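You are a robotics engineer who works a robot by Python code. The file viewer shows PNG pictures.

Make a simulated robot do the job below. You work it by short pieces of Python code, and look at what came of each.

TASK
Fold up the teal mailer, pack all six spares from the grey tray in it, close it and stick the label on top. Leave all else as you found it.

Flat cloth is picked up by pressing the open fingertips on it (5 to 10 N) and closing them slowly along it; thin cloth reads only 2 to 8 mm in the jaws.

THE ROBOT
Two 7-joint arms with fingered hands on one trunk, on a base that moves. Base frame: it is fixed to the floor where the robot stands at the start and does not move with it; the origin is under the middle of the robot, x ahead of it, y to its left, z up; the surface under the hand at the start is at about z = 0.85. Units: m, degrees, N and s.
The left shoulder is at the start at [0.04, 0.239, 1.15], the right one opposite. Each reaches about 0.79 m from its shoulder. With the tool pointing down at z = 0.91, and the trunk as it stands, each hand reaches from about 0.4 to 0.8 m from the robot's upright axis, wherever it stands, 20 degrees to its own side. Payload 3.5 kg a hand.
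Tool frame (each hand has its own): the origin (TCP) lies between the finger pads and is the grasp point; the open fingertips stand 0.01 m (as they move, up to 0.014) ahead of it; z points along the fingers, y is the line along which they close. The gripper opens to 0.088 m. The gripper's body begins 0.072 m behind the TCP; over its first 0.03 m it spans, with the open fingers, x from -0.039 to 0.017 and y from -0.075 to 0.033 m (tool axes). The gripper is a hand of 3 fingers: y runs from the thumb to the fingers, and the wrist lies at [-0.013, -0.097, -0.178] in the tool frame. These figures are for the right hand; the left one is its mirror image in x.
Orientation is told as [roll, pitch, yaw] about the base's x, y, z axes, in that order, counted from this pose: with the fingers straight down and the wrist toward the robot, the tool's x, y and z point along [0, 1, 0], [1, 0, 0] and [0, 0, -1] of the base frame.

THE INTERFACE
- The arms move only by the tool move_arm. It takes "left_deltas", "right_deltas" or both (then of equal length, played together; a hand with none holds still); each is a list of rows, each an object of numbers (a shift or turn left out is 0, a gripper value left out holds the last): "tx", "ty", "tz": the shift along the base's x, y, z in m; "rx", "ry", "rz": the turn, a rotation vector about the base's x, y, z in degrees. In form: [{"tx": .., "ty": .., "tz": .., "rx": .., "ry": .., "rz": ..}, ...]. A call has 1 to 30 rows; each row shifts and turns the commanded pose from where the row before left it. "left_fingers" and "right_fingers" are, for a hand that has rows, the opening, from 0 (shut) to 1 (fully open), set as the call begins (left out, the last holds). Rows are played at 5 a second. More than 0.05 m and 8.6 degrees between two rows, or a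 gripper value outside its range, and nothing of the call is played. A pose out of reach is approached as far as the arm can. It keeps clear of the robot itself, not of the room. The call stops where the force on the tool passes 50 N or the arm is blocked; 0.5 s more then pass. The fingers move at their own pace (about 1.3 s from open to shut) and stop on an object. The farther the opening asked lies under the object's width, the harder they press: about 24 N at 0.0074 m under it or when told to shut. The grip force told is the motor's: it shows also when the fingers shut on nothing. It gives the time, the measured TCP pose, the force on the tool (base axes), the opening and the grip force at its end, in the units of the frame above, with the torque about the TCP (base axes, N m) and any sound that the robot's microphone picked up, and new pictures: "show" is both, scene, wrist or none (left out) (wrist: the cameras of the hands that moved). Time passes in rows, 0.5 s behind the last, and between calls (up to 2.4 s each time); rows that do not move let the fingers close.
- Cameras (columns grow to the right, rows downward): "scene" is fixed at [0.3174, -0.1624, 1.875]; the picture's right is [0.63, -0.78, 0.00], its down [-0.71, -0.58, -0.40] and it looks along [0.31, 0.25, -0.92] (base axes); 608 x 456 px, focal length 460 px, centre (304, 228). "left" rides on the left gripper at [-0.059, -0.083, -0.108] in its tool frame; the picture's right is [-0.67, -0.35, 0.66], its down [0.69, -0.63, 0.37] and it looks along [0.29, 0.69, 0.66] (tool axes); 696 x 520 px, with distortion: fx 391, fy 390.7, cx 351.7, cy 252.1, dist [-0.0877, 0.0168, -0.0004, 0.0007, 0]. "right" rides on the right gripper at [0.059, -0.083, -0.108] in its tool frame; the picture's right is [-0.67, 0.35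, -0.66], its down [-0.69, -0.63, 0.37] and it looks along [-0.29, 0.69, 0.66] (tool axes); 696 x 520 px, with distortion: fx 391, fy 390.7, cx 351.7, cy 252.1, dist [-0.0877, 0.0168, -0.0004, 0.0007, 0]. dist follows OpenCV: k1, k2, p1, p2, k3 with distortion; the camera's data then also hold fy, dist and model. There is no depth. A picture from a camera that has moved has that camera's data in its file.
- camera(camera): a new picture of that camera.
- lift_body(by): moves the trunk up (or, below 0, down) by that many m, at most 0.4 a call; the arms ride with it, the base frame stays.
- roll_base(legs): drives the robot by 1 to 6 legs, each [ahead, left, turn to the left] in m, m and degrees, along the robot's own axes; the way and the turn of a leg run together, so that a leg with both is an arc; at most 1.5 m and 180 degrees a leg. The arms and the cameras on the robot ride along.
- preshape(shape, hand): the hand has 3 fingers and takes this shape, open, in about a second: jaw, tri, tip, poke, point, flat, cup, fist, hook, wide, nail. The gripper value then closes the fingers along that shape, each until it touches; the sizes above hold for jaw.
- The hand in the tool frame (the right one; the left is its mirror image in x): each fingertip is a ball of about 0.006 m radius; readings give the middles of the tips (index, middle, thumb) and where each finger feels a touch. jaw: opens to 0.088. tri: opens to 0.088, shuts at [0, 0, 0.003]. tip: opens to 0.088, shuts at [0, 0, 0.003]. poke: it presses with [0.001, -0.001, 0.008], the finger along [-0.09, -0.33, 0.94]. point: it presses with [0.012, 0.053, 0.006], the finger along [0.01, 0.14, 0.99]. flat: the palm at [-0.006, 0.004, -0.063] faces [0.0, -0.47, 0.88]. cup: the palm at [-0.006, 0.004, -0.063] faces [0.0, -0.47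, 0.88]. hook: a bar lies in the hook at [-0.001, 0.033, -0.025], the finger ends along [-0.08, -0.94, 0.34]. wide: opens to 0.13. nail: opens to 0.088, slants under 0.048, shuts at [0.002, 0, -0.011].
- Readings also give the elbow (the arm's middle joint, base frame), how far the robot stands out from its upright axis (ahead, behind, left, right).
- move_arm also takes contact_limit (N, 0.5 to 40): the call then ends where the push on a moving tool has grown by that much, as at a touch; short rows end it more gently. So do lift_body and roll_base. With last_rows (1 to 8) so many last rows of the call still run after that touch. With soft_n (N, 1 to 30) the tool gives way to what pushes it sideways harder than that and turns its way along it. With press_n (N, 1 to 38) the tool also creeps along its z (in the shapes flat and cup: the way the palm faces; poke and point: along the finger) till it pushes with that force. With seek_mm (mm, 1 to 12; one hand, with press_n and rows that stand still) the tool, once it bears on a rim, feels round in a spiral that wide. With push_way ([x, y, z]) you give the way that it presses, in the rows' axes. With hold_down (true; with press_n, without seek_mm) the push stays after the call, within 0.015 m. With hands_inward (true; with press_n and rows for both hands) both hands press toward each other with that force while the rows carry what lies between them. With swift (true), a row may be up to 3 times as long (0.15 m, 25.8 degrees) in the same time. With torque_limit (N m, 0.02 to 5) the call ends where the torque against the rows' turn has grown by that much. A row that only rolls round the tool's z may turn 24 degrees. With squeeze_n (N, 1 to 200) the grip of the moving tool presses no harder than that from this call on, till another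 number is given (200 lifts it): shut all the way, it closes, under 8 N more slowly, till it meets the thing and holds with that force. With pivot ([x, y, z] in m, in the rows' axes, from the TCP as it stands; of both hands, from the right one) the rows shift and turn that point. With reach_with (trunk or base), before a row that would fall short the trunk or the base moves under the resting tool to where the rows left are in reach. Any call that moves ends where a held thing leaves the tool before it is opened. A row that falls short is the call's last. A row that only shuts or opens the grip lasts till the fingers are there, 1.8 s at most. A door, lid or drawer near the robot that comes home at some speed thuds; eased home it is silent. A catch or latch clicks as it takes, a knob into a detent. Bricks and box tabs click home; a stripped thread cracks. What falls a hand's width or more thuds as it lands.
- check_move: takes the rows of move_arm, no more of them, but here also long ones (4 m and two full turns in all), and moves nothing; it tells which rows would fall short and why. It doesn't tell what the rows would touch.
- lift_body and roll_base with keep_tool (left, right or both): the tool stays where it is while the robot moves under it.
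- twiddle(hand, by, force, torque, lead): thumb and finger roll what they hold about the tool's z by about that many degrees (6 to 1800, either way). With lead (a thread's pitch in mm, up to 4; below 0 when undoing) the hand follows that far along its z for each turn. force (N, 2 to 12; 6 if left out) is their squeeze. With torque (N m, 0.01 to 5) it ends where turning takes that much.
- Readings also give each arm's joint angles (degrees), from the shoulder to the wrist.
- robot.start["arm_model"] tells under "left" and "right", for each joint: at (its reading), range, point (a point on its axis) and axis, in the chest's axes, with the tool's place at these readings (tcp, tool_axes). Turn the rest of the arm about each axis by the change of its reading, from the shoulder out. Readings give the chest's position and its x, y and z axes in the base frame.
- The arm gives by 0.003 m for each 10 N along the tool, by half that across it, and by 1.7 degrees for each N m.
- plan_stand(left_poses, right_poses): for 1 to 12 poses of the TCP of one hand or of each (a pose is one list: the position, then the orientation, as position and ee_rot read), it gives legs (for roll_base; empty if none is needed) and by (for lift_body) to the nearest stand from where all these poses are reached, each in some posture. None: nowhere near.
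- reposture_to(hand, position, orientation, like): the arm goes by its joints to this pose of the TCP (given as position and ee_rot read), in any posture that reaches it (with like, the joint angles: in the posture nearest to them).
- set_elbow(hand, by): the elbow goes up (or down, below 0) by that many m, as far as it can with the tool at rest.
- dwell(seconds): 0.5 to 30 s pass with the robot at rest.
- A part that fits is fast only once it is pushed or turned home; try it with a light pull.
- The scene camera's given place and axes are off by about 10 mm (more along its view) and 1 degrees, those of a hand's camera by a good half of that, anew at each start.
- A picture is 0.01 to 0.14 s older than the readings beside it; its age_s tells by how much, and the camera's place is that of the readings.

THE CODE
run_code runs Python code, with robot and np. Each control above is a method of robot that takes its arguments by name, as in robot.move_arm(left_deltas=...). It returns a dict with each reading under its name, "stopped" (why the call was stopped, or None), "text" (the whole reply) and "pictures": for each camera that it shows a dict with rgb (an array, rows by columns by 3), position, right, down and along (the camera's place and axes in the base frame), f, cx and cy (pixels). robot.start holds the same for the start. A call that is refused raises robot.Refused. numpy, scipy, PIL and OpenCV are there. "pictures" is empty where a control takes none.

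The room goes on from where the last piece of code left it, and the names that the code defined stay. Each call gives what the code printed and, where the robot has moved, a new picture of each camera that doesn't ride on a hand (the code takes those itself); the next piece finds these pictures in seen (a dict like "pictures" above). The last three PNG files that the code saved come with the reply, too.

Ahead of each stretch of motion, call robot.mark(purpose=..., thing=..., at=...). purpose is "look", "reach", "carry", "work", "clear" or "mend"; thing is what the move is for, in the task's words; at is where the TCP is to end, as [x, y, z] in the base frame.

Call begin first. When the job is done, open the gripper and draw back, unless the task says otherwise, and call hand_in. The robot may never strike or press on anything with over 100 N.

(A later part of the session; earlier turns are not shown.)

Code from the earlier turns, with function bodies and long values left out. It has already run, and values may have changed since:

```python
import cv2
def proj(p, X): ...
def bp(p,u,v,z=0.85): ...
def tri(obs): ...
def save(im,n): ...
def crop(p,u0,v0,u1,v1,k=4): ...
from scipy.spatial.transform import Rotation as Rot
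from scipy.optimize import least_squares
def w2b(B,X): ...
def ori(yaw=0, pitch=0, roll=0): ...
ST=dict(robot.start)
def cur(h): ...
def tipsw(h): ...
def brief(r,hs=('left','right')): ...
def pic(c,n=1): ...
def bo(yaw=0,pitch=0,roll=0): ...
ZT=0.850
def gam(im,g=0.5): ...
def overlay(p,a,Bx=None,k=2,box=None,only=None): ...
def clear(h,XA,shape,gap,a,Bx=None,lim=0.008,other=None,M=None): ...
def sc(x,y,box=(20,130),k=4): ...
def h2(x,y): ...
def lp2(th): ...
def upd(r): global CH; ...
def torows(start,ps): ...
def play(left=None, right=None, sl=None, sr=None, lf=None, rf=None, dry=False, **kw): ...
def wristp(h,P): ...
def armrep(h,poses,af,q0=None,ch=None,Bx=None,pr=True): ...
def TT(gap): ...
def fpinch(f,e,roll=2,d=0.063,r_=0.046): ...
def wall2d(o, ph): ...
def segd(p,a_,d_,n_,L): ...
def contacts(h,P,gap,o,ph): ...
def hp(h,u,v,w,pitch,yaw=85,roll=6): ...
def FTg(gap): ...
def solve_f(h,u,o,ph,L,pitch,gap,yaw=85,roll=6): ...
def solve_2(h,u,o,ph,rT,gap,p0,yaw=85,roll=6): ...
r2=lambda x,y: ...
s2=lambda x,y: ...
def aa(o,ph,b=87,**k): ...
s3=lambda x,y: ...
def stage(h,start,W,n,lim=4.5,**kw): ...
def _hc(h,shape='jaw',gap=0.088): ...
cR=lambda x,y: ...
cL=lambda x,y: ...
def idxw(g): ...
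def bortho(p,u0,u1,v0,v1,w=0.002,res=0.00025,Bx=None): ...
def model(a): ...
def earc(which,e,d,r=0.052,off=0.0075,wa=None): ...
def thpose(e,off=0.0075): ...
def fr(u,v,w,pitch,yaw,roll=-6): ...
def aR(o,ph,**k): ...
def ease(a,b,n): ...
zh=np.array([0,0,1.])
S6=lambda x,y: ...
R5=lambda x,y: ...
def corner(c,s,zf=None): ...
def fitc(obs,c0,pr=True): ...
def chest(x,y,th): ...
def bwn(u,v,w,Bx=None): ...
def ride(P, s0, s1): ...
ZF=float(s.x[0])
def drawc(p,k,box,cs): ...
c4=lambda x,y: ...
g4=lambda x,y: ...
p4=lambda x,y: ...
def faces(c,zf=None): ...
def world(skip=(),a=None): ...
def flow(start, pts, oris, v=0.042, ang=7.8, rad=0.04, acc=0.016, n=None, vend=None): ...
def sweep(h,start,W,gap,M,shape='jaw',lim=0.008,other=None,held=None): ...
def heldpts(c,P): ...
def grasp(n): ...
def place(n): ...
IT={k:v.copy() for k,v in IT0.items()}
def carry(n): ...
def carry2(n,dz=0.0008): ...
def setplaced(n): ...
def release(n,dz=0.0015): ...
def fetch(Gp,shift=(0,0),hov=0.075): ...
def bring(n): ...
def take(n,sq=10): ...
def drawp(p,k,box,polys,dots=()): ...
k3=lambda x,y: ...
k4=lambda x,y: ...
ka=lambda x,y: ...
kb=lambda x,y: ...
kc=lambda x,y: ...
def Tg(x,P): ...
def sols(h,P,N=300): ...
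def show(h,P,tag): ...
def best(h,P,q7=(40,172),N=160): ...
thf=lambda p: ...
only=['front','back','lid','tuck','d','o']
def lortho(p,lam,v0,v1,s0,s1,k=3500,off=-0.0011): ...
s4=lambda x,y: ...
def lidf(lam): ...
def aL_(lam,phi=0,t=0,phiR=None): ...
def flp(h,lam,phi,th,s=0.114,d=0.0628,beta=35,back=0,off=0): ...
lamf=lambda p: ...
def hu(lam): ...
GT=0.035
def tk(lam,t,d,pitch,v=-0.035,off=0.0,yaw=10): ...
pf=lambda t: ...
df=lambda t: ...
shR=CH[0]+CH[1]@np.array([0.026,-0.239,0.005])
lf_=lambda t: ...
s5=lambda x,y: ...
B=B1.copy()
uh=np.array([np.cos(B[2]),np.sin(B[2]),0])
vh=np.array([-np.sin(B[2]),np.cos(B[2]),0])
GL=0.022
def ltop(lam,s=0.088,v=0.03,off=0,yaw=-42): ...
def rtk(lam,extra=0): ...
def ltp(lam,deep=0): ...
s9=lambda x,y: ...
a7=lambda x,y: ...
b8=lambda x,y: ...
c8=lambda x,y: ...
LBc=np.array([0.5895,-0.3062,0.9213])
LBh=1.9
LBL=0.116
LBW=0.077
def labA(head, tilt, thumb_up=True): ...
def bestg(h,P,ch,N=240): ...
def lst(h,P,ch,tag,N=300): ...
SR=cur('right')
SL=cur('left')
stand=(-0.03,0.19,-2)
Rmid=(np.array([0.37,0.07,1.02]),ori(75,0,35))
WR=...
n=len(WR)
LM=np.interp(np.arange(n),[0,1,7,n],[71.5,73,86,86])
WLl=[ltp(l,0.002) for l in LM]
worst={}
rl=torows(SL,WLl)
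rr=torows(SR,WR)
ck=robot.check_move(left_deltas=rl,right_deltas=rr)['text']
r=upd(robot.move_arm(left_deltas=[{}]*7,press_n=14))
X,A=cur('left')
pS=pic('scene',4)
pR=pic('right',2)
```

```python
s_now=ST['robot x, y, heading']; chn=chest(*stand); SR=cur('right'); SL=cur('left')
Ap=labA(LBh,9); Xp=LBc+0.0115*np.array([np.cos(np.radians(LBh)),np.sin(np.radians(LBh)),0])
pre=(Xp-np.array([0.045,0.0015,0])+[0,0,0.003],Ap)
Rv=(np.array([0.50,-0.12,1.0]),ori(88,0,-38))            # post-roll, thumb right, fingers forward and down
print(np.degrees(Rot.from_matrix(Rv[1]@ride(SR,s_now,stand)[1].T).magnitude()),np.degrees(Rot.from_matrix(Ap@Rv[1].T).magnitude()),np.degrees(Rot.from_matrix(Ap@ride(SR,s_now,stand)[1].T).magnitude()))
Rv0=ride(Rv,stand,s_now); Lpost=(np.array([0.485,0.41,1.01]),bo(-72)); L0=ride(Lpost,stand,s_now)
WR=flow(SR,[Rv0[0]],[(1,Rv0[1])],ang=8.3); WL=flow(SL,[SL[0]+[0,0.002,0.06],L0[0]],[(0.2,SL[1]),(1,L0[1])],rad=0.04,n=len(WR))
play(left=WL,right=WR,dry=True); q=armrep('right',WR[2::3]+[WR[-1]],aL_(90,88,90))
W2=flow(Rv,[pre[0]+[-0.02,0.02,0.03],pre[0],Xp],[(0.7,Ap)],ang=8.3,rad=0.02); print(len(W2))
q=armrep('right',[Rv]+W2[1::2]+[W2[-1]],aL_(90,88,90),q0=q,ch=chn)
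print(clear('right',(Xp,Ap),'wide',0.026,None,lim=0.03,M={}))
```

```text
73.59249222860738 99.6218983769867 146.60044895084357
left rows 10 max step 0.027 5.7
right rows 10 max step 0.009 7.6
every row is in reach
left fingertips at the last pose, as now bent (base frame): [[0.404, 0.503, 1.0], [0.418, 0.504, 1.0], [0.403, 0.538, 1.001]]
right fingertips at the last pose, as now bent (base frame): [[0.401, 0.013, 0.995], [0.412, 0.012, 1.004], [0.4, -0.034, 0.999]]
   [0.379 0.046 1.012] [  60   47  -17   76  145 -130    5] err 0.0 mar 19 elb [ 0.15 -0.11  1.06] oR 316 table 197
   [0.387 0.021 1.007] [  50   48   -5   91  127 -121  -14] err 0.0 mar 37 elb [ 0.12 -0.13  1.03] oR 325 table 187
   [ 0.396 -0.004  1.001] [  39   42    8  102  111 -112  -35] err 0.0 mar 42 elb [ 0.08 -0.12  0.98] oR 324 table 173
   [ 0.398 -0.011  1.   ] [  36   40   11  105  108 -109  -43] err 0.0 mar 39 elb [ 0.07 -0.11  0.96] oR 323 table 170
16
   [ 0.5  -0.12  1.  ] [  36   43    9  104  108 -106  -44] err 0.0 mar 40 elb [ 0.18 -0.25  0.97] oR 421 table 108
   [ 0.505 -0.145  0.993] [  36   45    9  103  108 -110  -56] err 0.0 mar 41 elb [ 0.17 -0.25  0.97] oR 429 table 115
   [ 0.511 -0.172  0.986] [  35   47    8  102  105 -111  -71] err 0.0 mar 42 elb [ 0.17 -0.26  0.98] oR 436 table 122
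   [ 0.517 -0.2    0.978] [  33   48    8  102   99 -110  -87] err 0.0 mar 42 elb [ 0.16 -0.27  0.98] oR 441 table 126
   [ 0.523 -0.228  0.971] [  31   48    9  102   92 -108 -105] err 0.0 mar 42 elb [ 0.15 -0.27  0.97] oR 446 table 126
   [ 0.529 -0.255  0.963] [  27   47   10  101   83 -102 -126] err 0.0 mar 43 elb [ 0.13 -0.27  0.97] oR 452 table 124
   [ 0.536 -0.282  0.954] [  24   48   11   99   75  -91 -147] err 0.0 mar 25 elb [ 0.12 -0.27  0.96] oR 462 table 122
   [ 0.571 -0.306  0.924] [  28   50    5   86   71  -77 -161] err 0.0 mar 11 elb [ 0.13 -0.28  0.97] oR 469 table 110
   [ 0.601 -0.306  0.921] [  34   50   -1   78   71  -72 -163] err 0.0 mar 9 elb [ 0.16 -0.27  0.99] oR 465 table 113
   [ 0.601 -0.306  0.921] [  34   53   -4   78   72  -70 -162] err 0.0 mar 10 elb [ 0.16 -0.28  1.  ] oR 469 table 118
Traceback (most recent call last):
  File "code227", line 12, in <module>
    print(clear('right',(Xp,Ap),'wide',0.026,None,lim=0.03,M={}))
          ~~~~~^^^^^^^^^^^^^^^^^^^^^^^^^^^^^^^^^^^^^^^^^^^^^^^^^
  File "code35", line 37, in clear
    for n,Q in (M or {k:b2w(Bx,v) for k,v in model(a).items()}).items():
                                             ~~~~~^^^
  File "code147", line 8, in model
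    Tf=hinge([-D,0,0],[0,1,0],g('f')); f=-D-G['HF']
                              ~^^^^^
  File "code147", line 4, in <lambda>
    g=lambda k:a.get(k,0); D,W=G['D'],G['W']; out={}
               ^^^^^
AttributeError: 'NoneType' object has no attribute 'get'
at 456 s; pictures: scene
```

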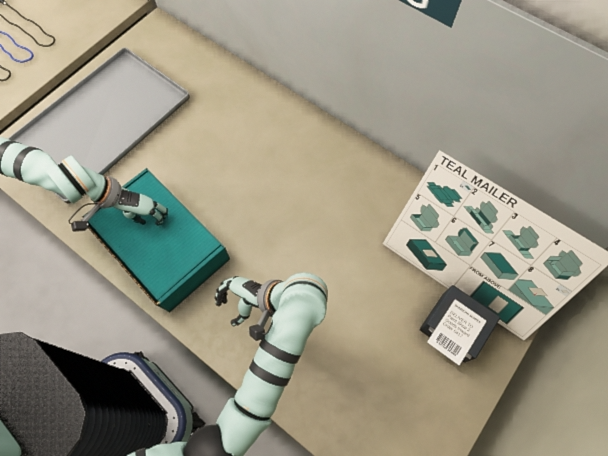

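```python
robot.mark(purpose='clear',thing='teal mailer, lid',at=L0[0].round(4).tolist())
r=play(left=WL,right=WR,rf=0.026/0.13)
pR=pic('right',2); pRc=pR; save(cv2.resize(gam(pR['rgb'],0.8),None,fx=1.5,fy=1.5,interpolation=cv2.INTER_CUBIC),'r.png')
s_now=ST['robot x, y, heading']; th=np.radians(s_now[2]); d=np.array(stand[:2])-s_now[:2]
leg=[float(d[0]*np.cos(th)+d[1]*np.sin(th)),float(-d[0]*np.sin(th)+d[1]*np.cos(th)),float(stand[2]-s_now[2])]
robot.mark(purpose='reach',thing='label',at=Rv[0].round(3).tolist())
r=upd(robot.roll_base(legs=[leg])); brief(r); print(r['robot x, y, heading'])
pS=pic('scene',6); pL=pic('left',2); pR=pic('right',2)
save(overlay(pS,aL_(90,88,90),B,4,(20,120,270,380),only=['lid','front','o']),'s.png')
save(overlay(pL,aL_(90,88,90),B,2,(0,0,696,520),only=['lid','front','o']),'l.png')
```

```text
left rows 10 max step 0.027 5.7
right rows 10 max step 0.009 7.6
t 459.6 stopped: None
  left [0.4059, 0.518, 1.0039] [0.2, 0.3, -80.9] F [-0.2, -0.1, 0.5] gap 0.0205 grip 0.1 q [73, 77, -57, 97, 139, -76, -24]
  right [0.3999, -0.0107, 1.003] [-37.8, 0.7, 85.5] F [0.6, -0.7, -0.5] gap 0.0241 grip 0.0 q [40, 27, 21, 105, 109, -131, -35]
  | left joints allow a turn about the tool's z of: [40.0, -140.0]
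  | right joints allow a turn about the tool's z of: [80.0, -200.0]
   miss left [-0.2 -0.8 -6.1] 0.4
   miss right [1.9 0.6 3. ] 0.7
t 461.6 stopped: None
  left [0.4852, 0.4102, 1.0034] [0.1, 0.1, -78.4] F [0.7, -1.0, -0.6] gap 0.0205 grip 0.0 q [73, 77, -57, 97, 139, -76, -24]
  right [0.504, -0.1201, 1.0023] [-37.7, 0.5, 87.9] F [0.6, -0.4, 0.0] gap 0.0241 grip 0.0 q [40, 27, 21, 105, 110, -131, -35]
[-0.0299, 0.1889, -2.0]
at 462 s; pictures: scene, r.png, s.png, l.png
```

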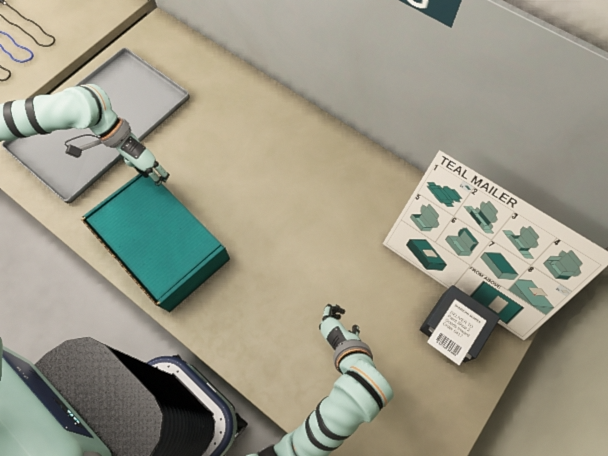

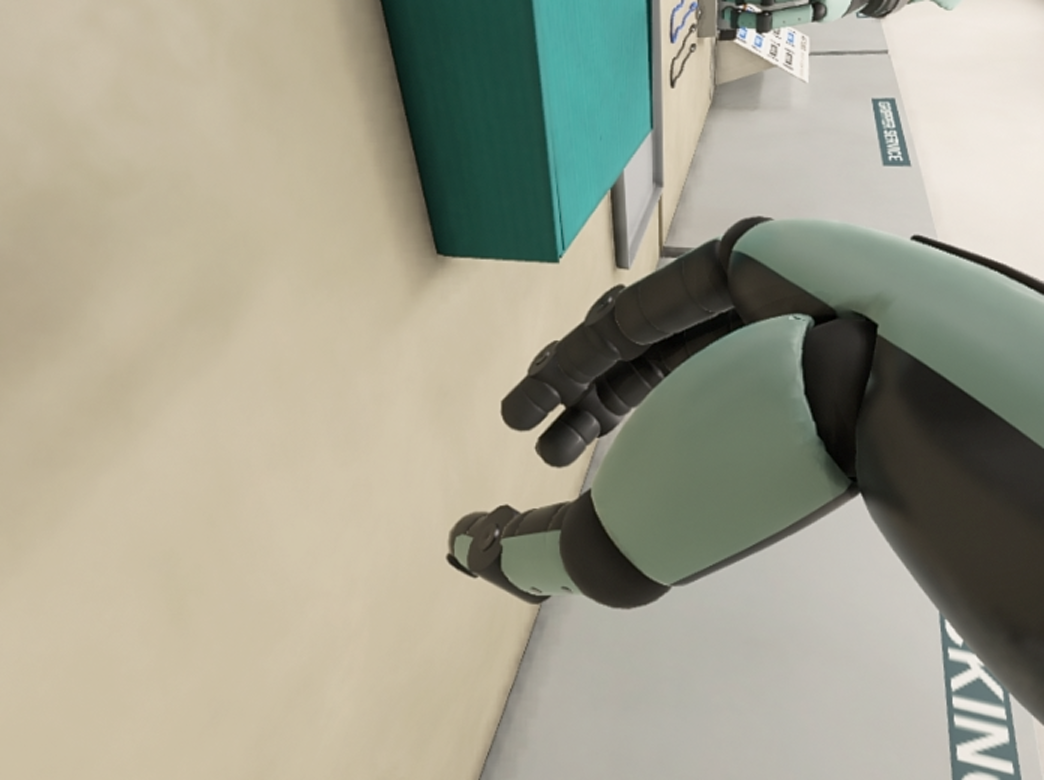

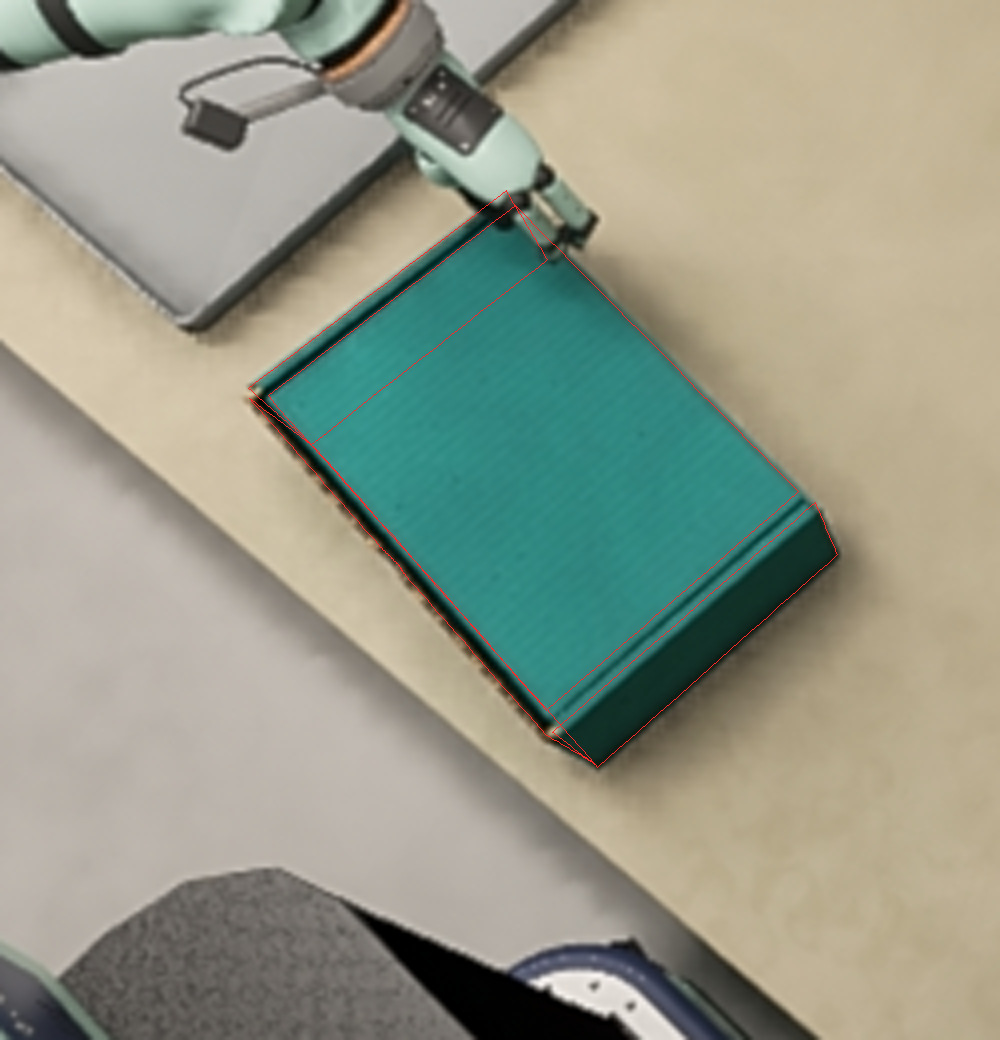

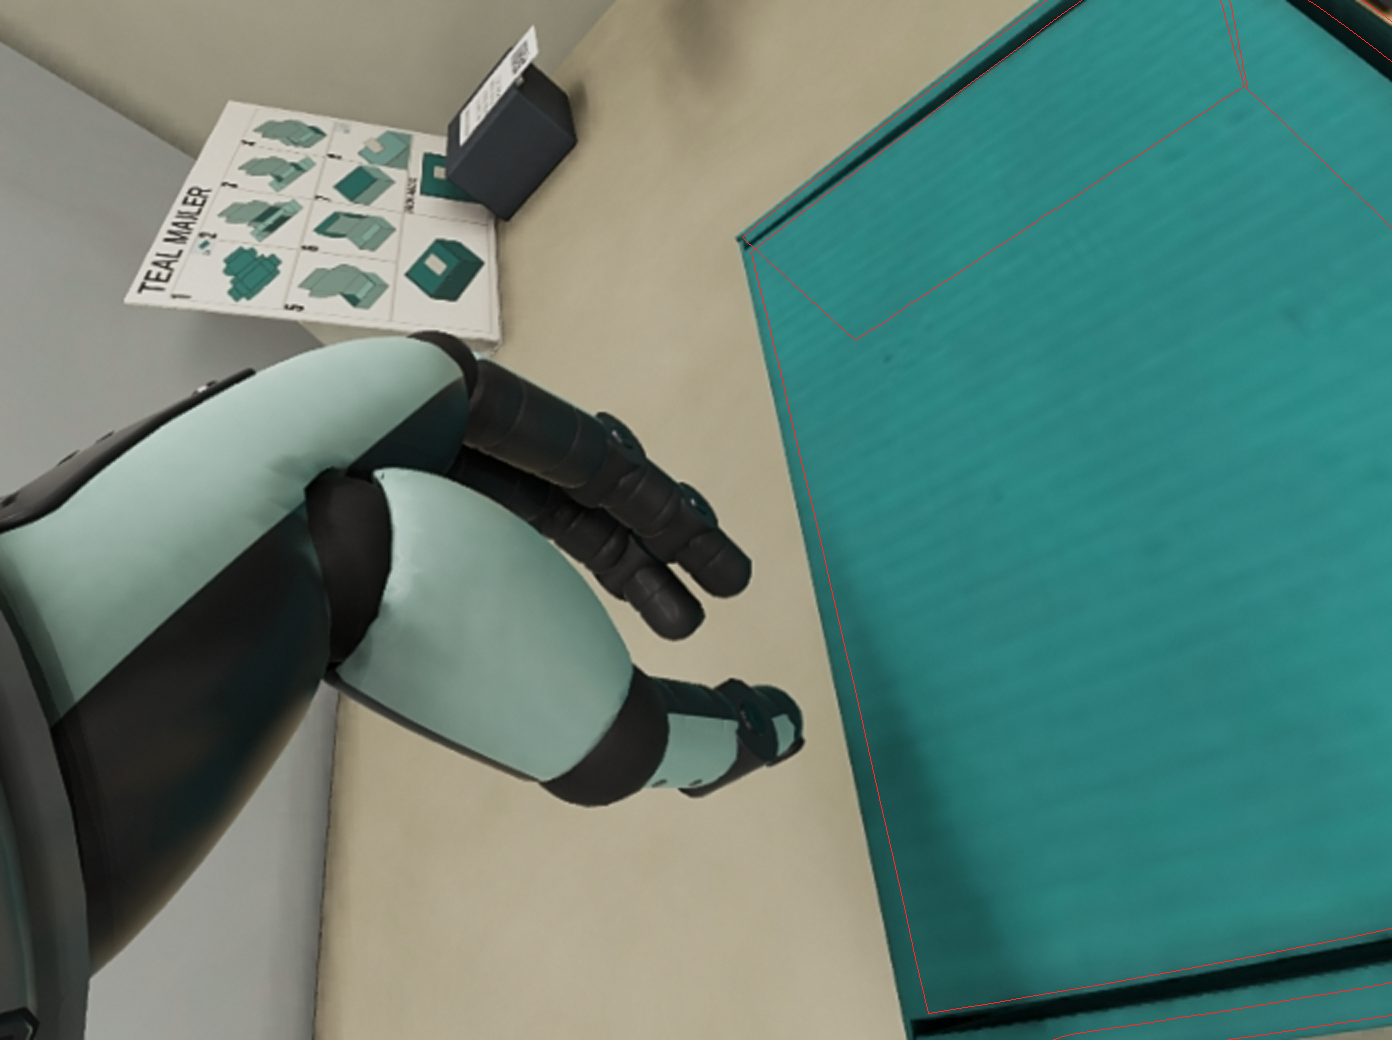

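```python
DISP=np.array([0.621+0.056,-0.305,LBh,0.112,0.119,0.9205-ZF])
def worldL():
    M=world(skip=list(IT),a=aL_(91,88,90))
    for i,f in enumerate(faces(DISP)): M[f'disp{i}']=f
    M['bar']=np.array([[0.613,-0.256,0.919],[0.622,-0.256,0.919],[0.622,-0.353,0.919],[0.613,-0.353,0.919]])
    return M
SR=cur('right'); pre=(Xp-np.array([0.04,0.0013,0])+[0,0,0.002],Ap)
W=flow(SR,[pre[0]+[-0.02,0.02,0.03],pre[0]],[(0.85,Ap)],ang=8.2,rad=0.02)
sweep('right',SR,W+[(Xp,Ap)],0.026,worldL(),shape='wide',lim=0.025)
ck=robot.check_move(right_deltas=torows(SR,W+[(Xp,Ap)]))['text']; print(ck[:300])
if ck.startswith('every row'):
    robot.mark(purpose='reach',thing='label',at=Xp.round(4).tolist())
    r=play(right=W); print(r['right_fingertips'],r['right_elbow'])
    pS=pic('scene',6); pL=pic('left',4); pR=pic('right',3)
    hv=np.array([np.cos(np.radians(LBh)),np.sin(np.radians(LBh)),0]); hl=np.array([-hv[1],hv[0],0])
    LQ=np.array([LBc+hl*LBW/2,LBc-hl*LBW/2,LBc-hl*LBW/2+hv*LBL,LBc+hl*LBW/2+hv*LBL])
    save(drawp(pR,2,(0,0,696,520),[LQ]),'r.png'); save(drawp(pL,8,(210,0,350,120),[LQ],tipsw('right')),'l.png'); save(drawp(pS,8,(385,270,505,390),[LQ],tipsw('right')),'s.png')
```

```text
rows 16 {'mtip/disp': (14, 16), 'itip/disp': (15, 16), 'ttip/disp': (18, 16), 'mtip/bar': (15, 16), 'idx/bar': (25, 16), 'itip/bar': (15, 16), 'ttip/bar': (15, 16)}
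every row is in reach
right fingertips at the last pose, as now bent (base frame): [[0.6, -0.31, 0.902], [0.6, -0.296, 0.902], [0.606, -0.305, 0.941]]
right rows 15 max step 0.02 7.9
t 465.0 stopped: None
  right [0.5594, -0.3052, 0.9207] [0.8, 80.8, -177.5] F [0.0, -0.6, -0.1] gap 0.0246 grip 0.1 q [30, 31, 25, 90, 64, -95, -168]
  | right joints allow a turn about the tool's z of: [230.0, -260.0]
   miss right [-1.6  1.9 -2.6] 0.3
[[0.0058, 0.0187, 0.0043], [-0.0089, 0.019, 0.0025], [-0.0007, -0.0198, 0.003]] [0.1521, -0.2085, 0.9212]
at 465 s; pictures: scene, r.png, l.png, s.png
```

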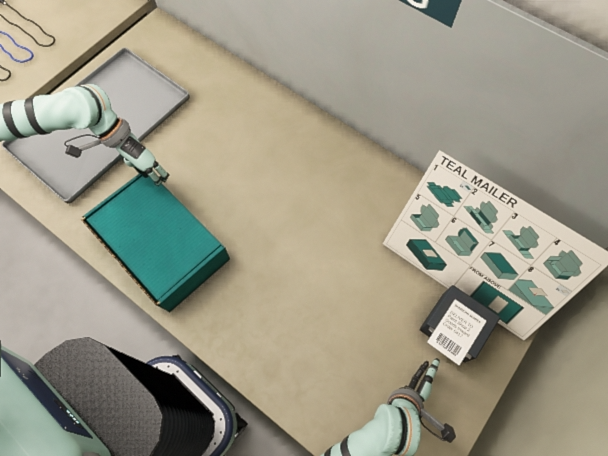

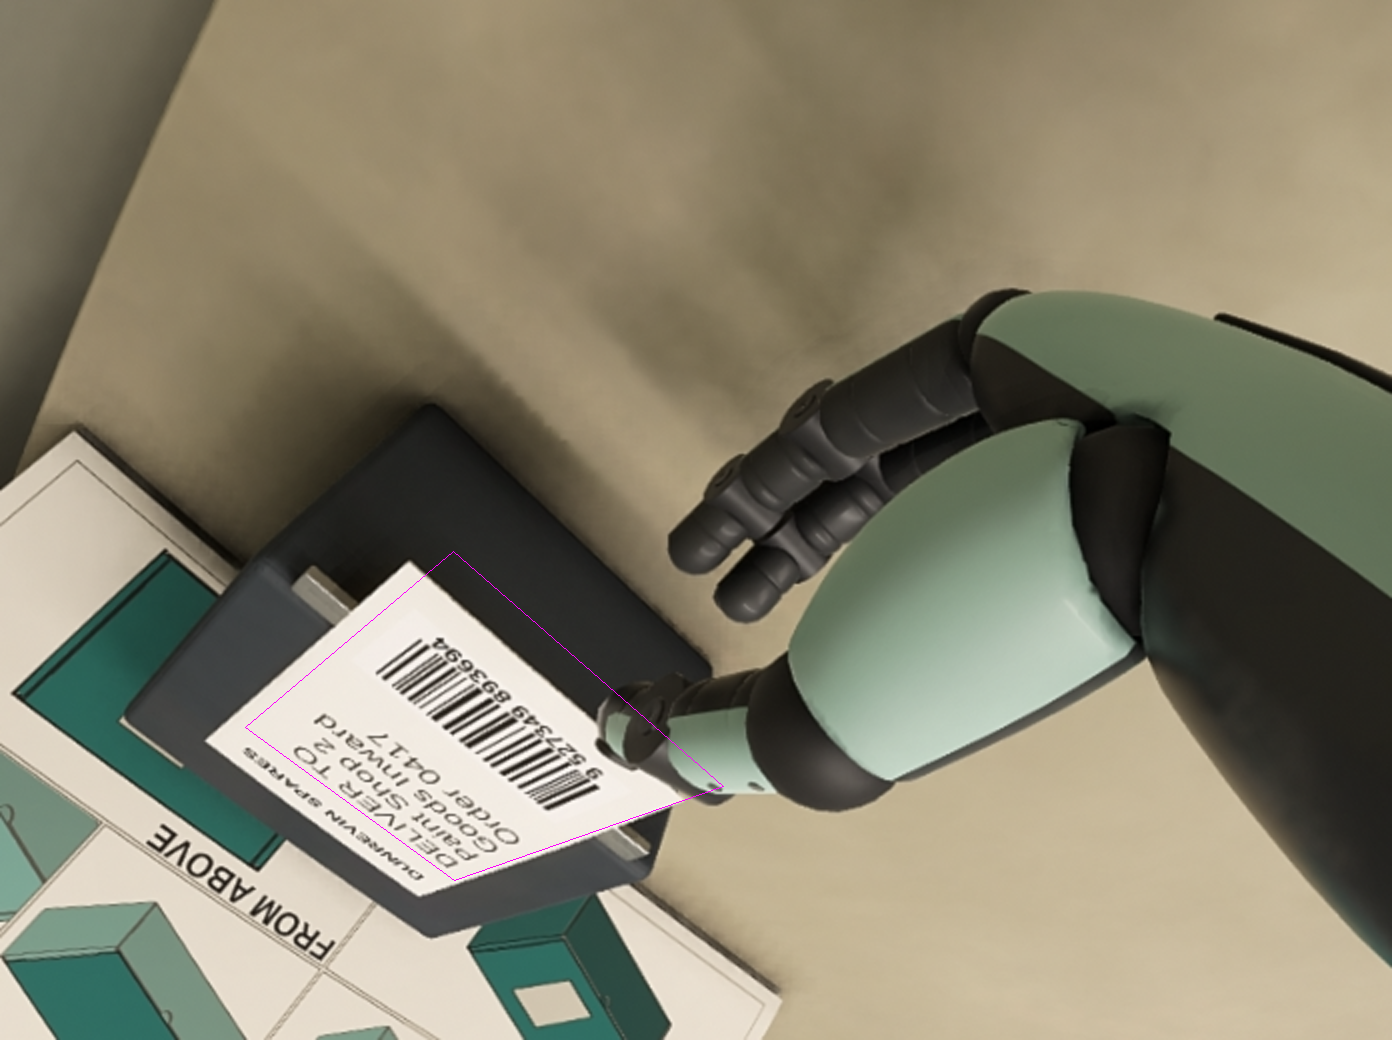

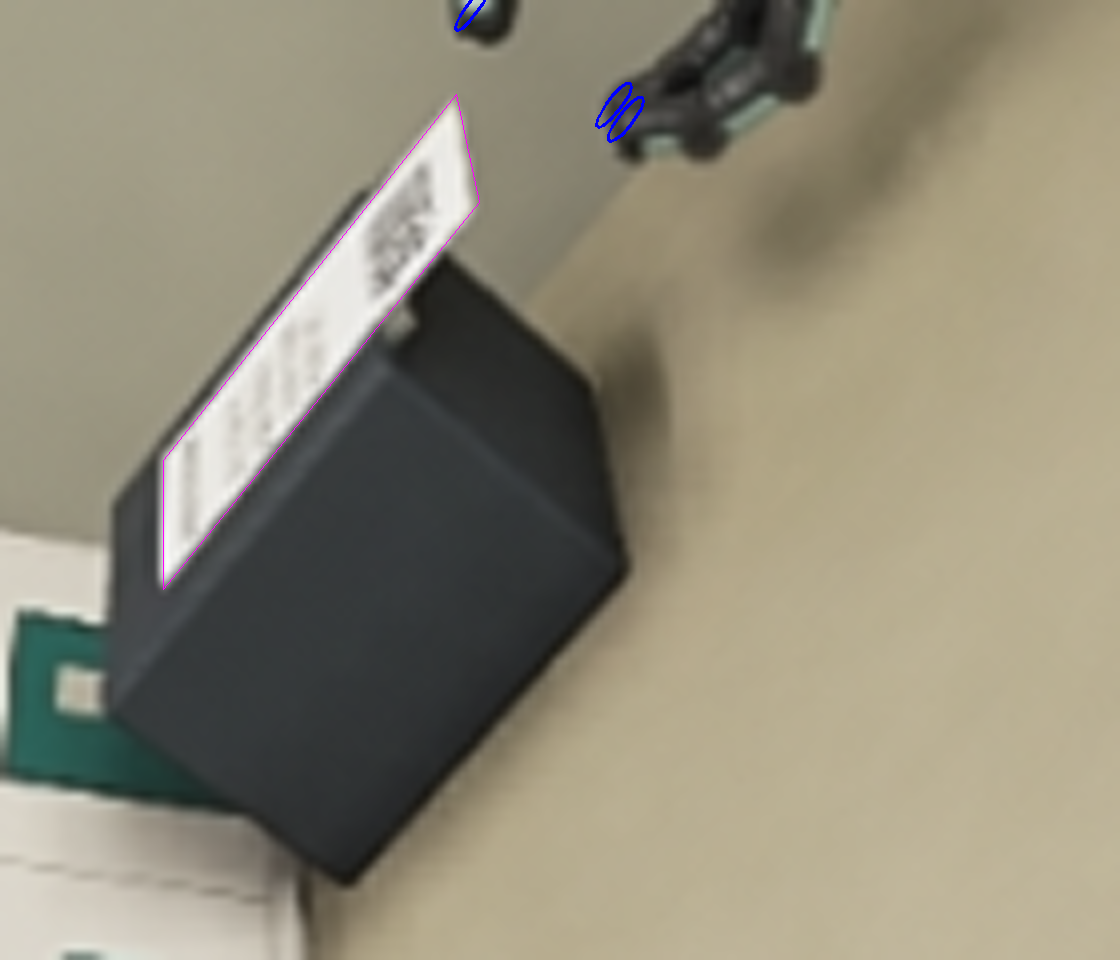

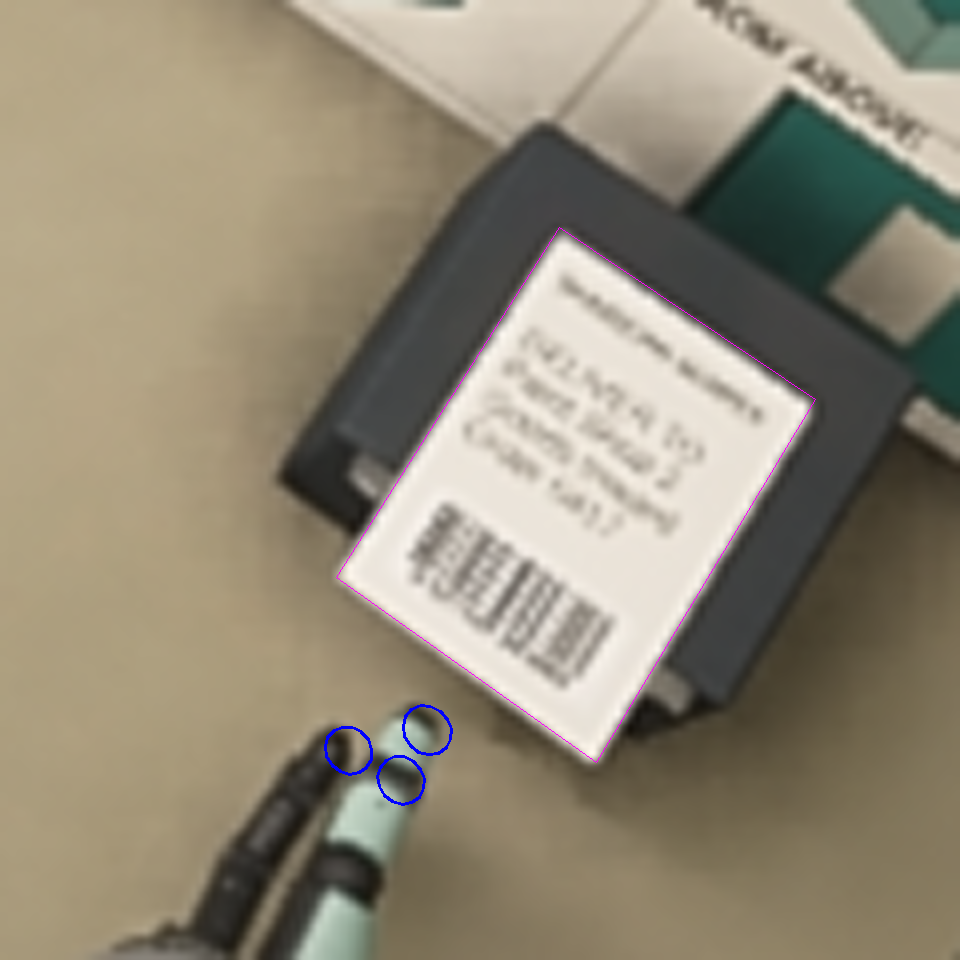

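```python
l8=lambda x,y:sc(x,y,(210,0),8); s8=lambda x,y:sc(x,y,(385,270),8); T=tipsw('right')
Xm,res=tri([(pL,*l8(634,146)),(pS,*s8(338,747))]); Xt,res2=tri([(pL,*l8(488,22)),(pS,*s8(415,724))])
print('middle seen-kin',(Xm-T[1]).round(4),np.round(res,4),'thumb',(Xt-T[2]).round(4),np.round(res2,4))
for nm,a,b in (('NL',(479,203),(338,577)),('NR',(457,95),(597,764)),('FL',(163,589),(560,228)),('FR',(163,460),(814,402))):
    X,res=tri([(pL,*l8(*a)),(pS,*s8(*b))]); print(nm,X.round(4),np.round(res,4))
print('tips in R picture, predicted',((proj(pR,T)+.5)*2).round(),'raw',((proj(pR['raw'],T)+.5)*2).round())
cs=[(410,562),(206,741),(420,896)]
for nm,p in (('cal',pR),('raw',pR['raw'])):
    def f(x):
        hv_=np.array([np.cos(x[3]),np.sin(x[3]),0]); hl_=np.array([-hv_[1],hv_[0],0]); c=x[:3]
        Q=np.array([c-hl_*LBW/2,c-hl_*LBW/2+hv_*LBL,c+hl_*LBW/2+hv_*LBL]); return (proj(p,Q)-[h2(*u) for u in cs]).ravel()
    s=least_squares(f,np.r_[LBc,0.03]); print(nm,s.x[:3].round(4),round(np.degrees(s.x[3]),1),np.abs(s.fun).max().round(1))
    print('   dispenser foot',bp(p,*h2(431,403),0.85).round(4))
```

```text
middle seen-kin [ 0.0015  0.002  -0.005 ] [0.0012 0.0012] thumb [-0.0001  0.0025 -0.0039] [0.0004 0.0004]
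NL [ 0.5886 -0.2682  0.9211] [0.0001 0.0001]
NR [ 0.5907 -0.3451  0.921 ] [0.0002 0.0002]
FL [ 0.7041 -0.2641  0.9213] [0. 0.]
FR [ 0.7063 -0.3411  0.9211] [0.0004 0.0004]
tips in R picture, predicted [[706. 545.]
 [761. 589.]
 [658. 720.]] raw [[704. 569.]
 [757. 612.]
 [656. 744.]]
cal [ 0.5899 -0.311   0.9303] 1.2 1.2
   dispenser foot [ 0.6348 -0.3691  0.85  ]
raw [ 0.5864 -0.315   0.9291] 1.4 1.0
   dispenser foot [ 0.6299 -0.373   0.85  ]
at 465 s; pictures: none, as the robot has not moved
```

```python
LBk=np.array([0.5895,-0.309,0.9255]); SR=cur('right')
Xg=LBk+0.0118*hv-SR[1]@np.array([-0.001,-0.002,0.003])
W=flow(SR,[SR[0]+(Xg-SR[0])*[0.4,1,1],Xg],[(1,SR[1])],v=0.016,acc=0.008,rad=0.01)
robot.mark(purpose='reach',thing='label',at=Xg.round(4).tolist())
r=play(right=W)
pR=pic('right',2); pR0=pR
if not r['stopped'] and np.linalg.norm(r['right_force'])<3 and np.linalg.norm(cur('right')[0]-Xg)<0.004:
    r=upd(robot.move_arm(right_deltas=[{}],right_fingers=0,squeeze_n=14)); brief(r,['right']); print(r['right_fingertips'])
pS=pic('scene',6); pL=pic('left',4); pR=pic('right',3)
save(np.hstack([pR0['rgb'],pR['rgb']]),'r.png'); save(drawp(pL,8,(210,0,350,120),[LQ]),'l.png'); save(drawp(pS,8,(385,270,505,390),[LQ]),'s.png')
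```

```text
right rows 4 max step 0.014 0.0
t 466.1 stopped: None
  right [0.5991, -0.3097, 0.9271] [0.4, 80.7, -177.8] F [0.1, 0.0, -0.7] gap 0.0246 grip 0.1 q [36, 35, 19, 79, 62, -89, -170]
  | right joints allow a turn about the tool's z of: [240.0, -250.0]
   miss right [1.1 0.  3.1] 0.2
t 467.8 stopped: None
  right [0.599, -0.3091, 0.927] [0.2, 80.8, -178.0] F [0.8, 2.3, 0.4] gap 0.0001 grip 13.9 q [36, 35, 19, 79, 62, -89, -170]
  | left_mean force: [-0.23, -0.01, -0.06]
  | right_mean force: [-0.06, 0.41, 0.1]
  | right_touch: [[0.0101, -0.0009, 0.0026], [-0.0105, -0.0014, 0.0017], [0.0005, -0.0009, 0.0032]]
  | right joints allow a turn about the tool's z of: [240.0, -250.0]
[[0.0097, 0.0029, 0.0025], [-0.0099, 0.0031, 0.0021], [0.0008, -0.005, 0.0035]]
at 468 s; pictures: scene, r.png, l.png, s.png
```

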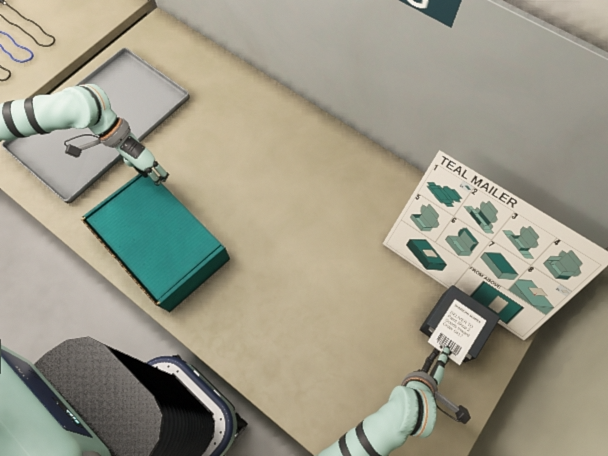

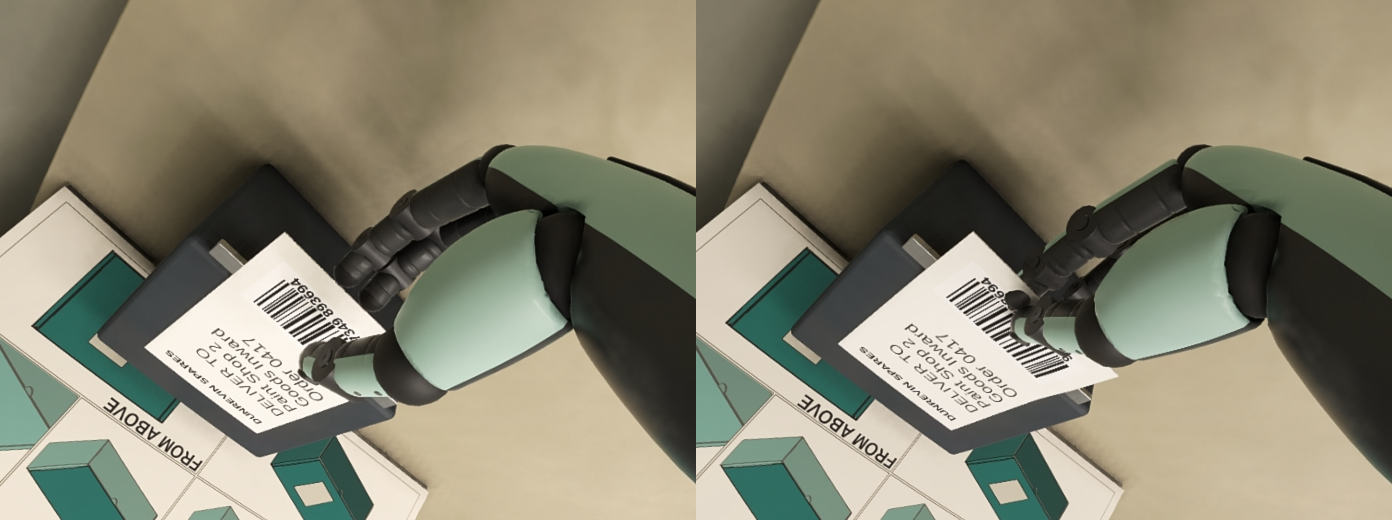

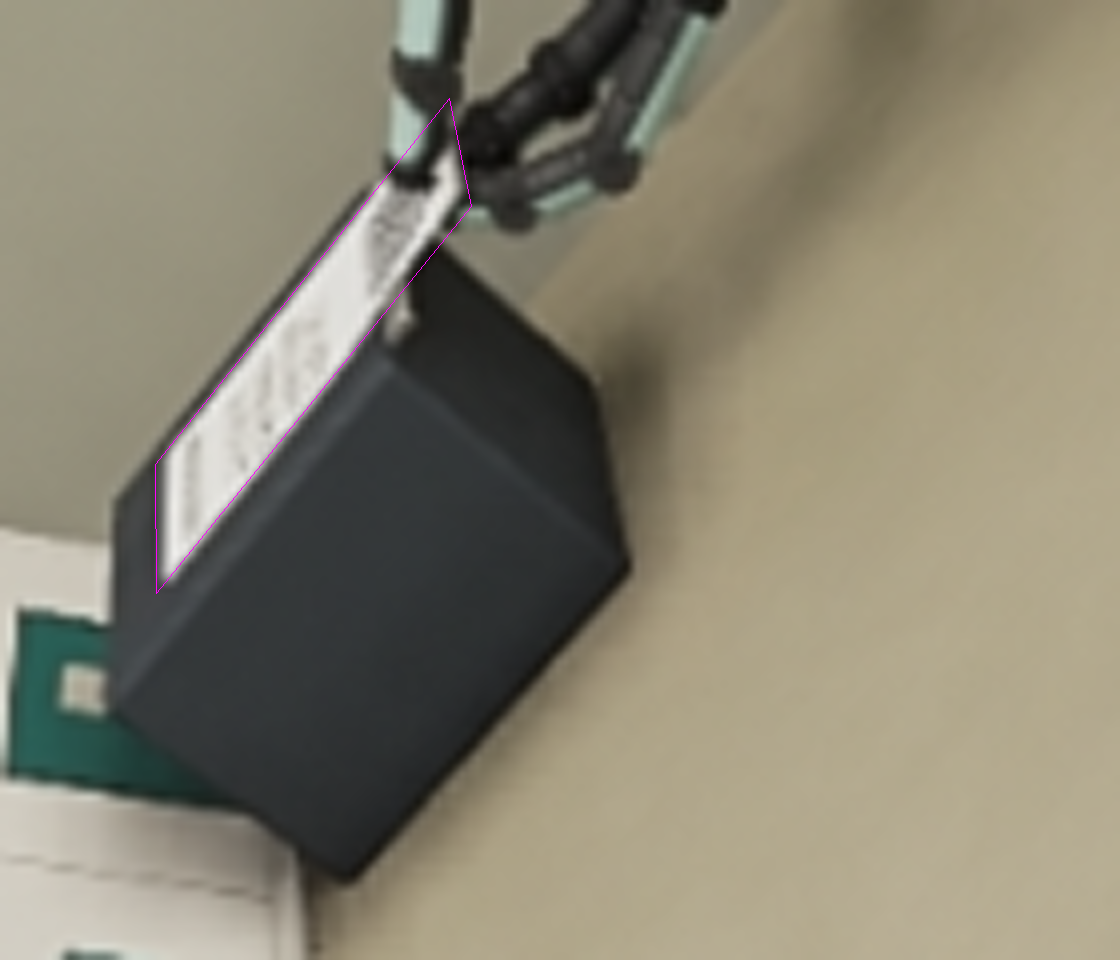

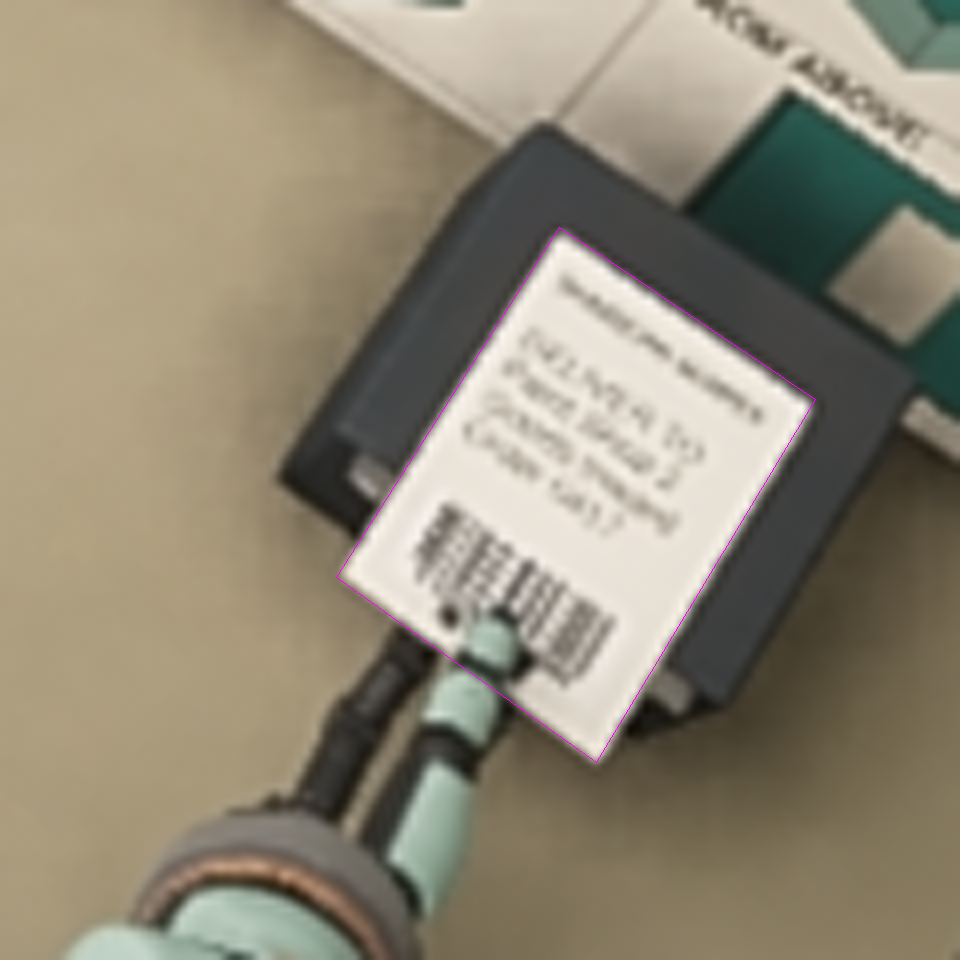

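```python
save(crop(pR,230,200,450,420,5),'r.png'); print(ST['text'])
```

```text
clock: 467.8
left_position: [0.4851, 0.4121, 1.004]
left_ee_rot: [0.1, 0.1, -78.4]
left_force: [-0.5, -0.4, -0.4]
left_mean force: [-0.23, -0.01, -0.06]
left_wrist_torque: [0.02, -0.02, 0.0]
left_finger_gap: 0.0205
left_grasp_force: 0.2
left_shape: jaw
left_fingertips: [[-0.0051, 0.0172, 0.0026], [0.0091, 0.0161, 0.003], [0.0015, -0.0172, 0.0036]]
left_joint angles: [73.1, 76.9, -57.4, 96.9, 139.3, -76.0, -23.7]
left_elbow: [0.2339, 0.6618, 1.1727]
right_position: [0.599, -0.3091, 0.927]
right_ee_rot: [0.2, 80.8, -178.0]
right_force: [0.8, 2.3, 0.4]
right_mean force: [-0.06, 0.41, 0.1]
right_wrist_torque: [0.08, -0.01, -0.01]
right_finger_gap: 0.0001
right_grasp_force: 13.9
right_shape: wide
right_fingertips: [[0.0097, 0.0029, 0.0025], [-0.0099, 0.0031, 0.0021], [0.0008, -0.005, 0.0035]]
right_touch: [[0.0101, -0.0009, 0.0026], [-0.0105, -0.0014, 0.0017], [0.0005, -0.0009, 0.0032]]
right_joint angles: [35.7, 35.1, 19.3, 79.4, 62.5, -88.6, -170.0]
right_elbow: [0.1814, -0.2186, 0.9506]
right joints allow a turn about the tool's z of: [240.0, -250.0]
trunk travel left (down, up): [-0.226, 0.228]
robot x, y, heading: [-0.03, 0.1891, -2.0]
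stands out: [0.66, 0.26, 0.55, 0.559]
chest position: [-0.0142, 0.19, 1.1486]
chest axes: [[0.9893, -0.0356, -0.1415], [0.0359, 0.9994, -0.0008], [0.1414, -0.0043, 0.9899]]
at 468 s; pictures: r.png
```

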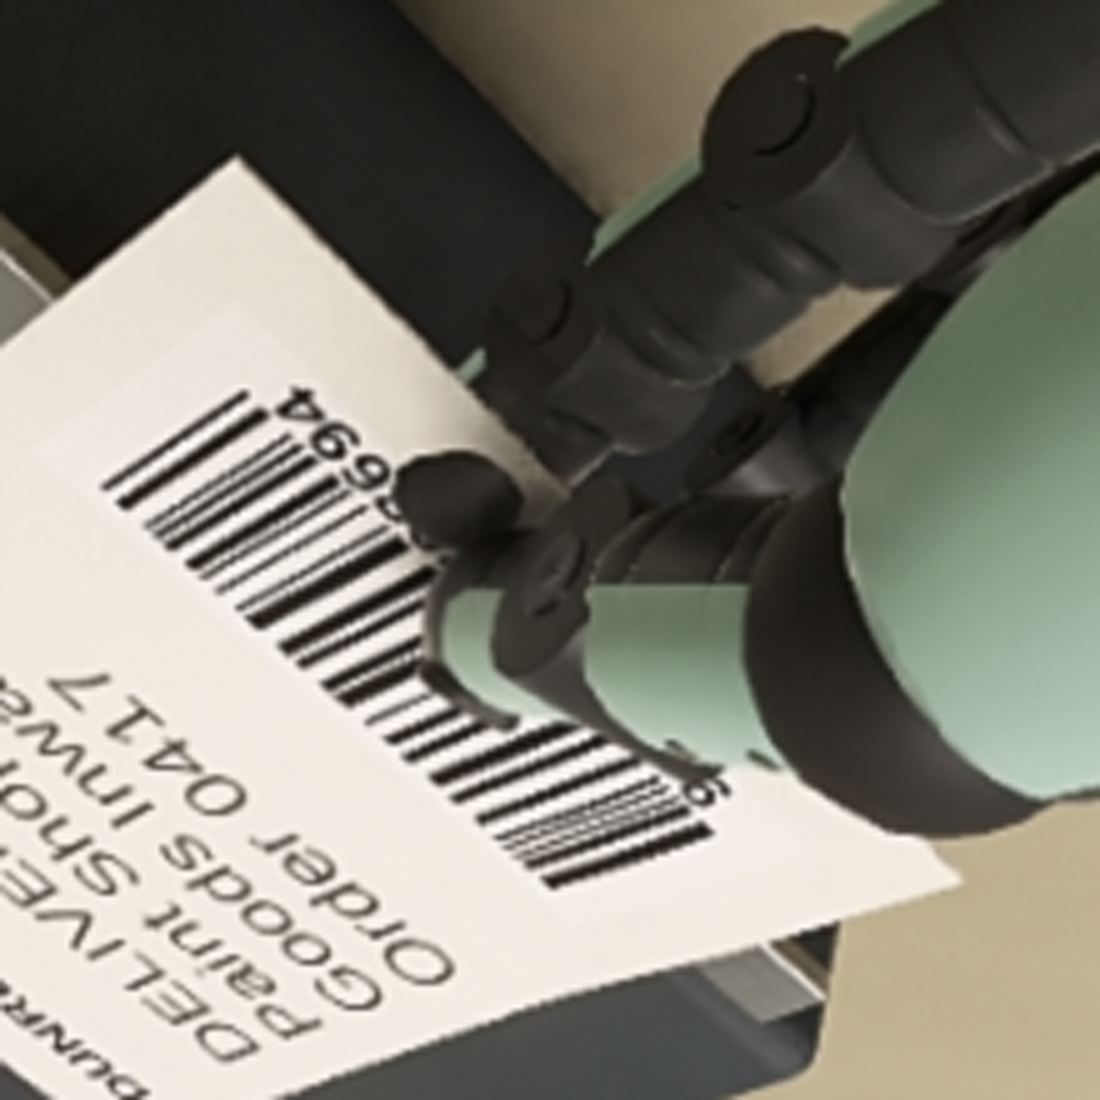

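```python
import inspect
ps=pic('scene',3); pl=pic('left',2); pr=pic('right',2)
save(np.hstack([cv2.resize(ps['rgb'],(912,684)),cv2.resize(crop(ps,385,270,505,390,6),(684,684))]),'a.png')
save(np.hstack([pl['rgb'],pr['rgb']]),'b.png')
print(ST['text'])
print(cur('right'),B)
```

```text
clock: 467.8
left_position: [0.4851, 0.4121, 1.004]
left_ee_rot: [0.1, 0.1, -78.4]
left_force: [-0.5, -0.4, -0.4]
left_mean force: [-0.23, -0.01, -0.06]
left_wrist_torque: [0.02, -0.02, 0.0]
left_finger_gap: 0.0205
left_grasp_force: 0.2
left_shape: jaw
left_fingertips: [[-0.0051, 0.0172, 0.0026], [0.0091, 0.0161, 0.003], [0.0015, -0.0172, 0.0036]]
left_joint angles: [73.1, 76.9, -57.4, 96.9, 139.3, -76.0, -23.7]
left_elbow: [0.2339, 0.6618, 1.1727]
right_position: [0.599, -0.3091, 0.927]
right_ee_rot: [0.2, 80.8, -178.0]
right_force: [0.8, 2.3, 0.4]
right_mean force: [-0.06, 0.41, 0.1]
right_wrist_torque: [0.08, -0.01, -0.01]
right_finger_gap: 0.0001
right_grasp_force: 13.9
right_shape: wide
right_fingertips: [[0.0097, 0.0029, 0.0025], [-0.0099, 0.0031, 0.0021], [0.0008, -0.005, 0.0035]]
right_touch: [[0.0101, -0.0009, 0.0026], [-0.0105, -0.0014, 0.0017], [0.0005, -0.0009, 0.0032]]
right_joint angles: [35.7, 35.1, 19.3, 79.4, 62.5, -88.6, -170.0]
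right_elbow: [0.1814, -0.2186, 0.9506]
right joints allow a turn about the tool's z of: [240.0, -250.0]
trunk travel left (down, up): [-0.226, 0.228]
robot x, y, heading: [-0.03, 0.1891, -2.0]
stands out: [0.66, 0.26, 0.55, 0.559]
chest position: [-0.0142, 0.19, 1.1486]
chest axes: [[0.9893, -0.0356, -0.1415], [0.0359, 0.9994, -0.0008], [0.1414, -0.0043, 0.9899]]
(array([ 0.599 , -0.3091,  0.927 ]), array([[ 3.14556345e-02, -1.59783792e-01,  9.86650740e-01],
       [-9.99504993e-01, -5.57977298e-03,  3.09618239e-02],
       [ 5.58089494e-04, -9.87136265e-01, -1.59880214e-01]])) [ 0.40261601  0.35342194 -0.1099169 ]
at 468 s; pictures: a.png, b.png
```

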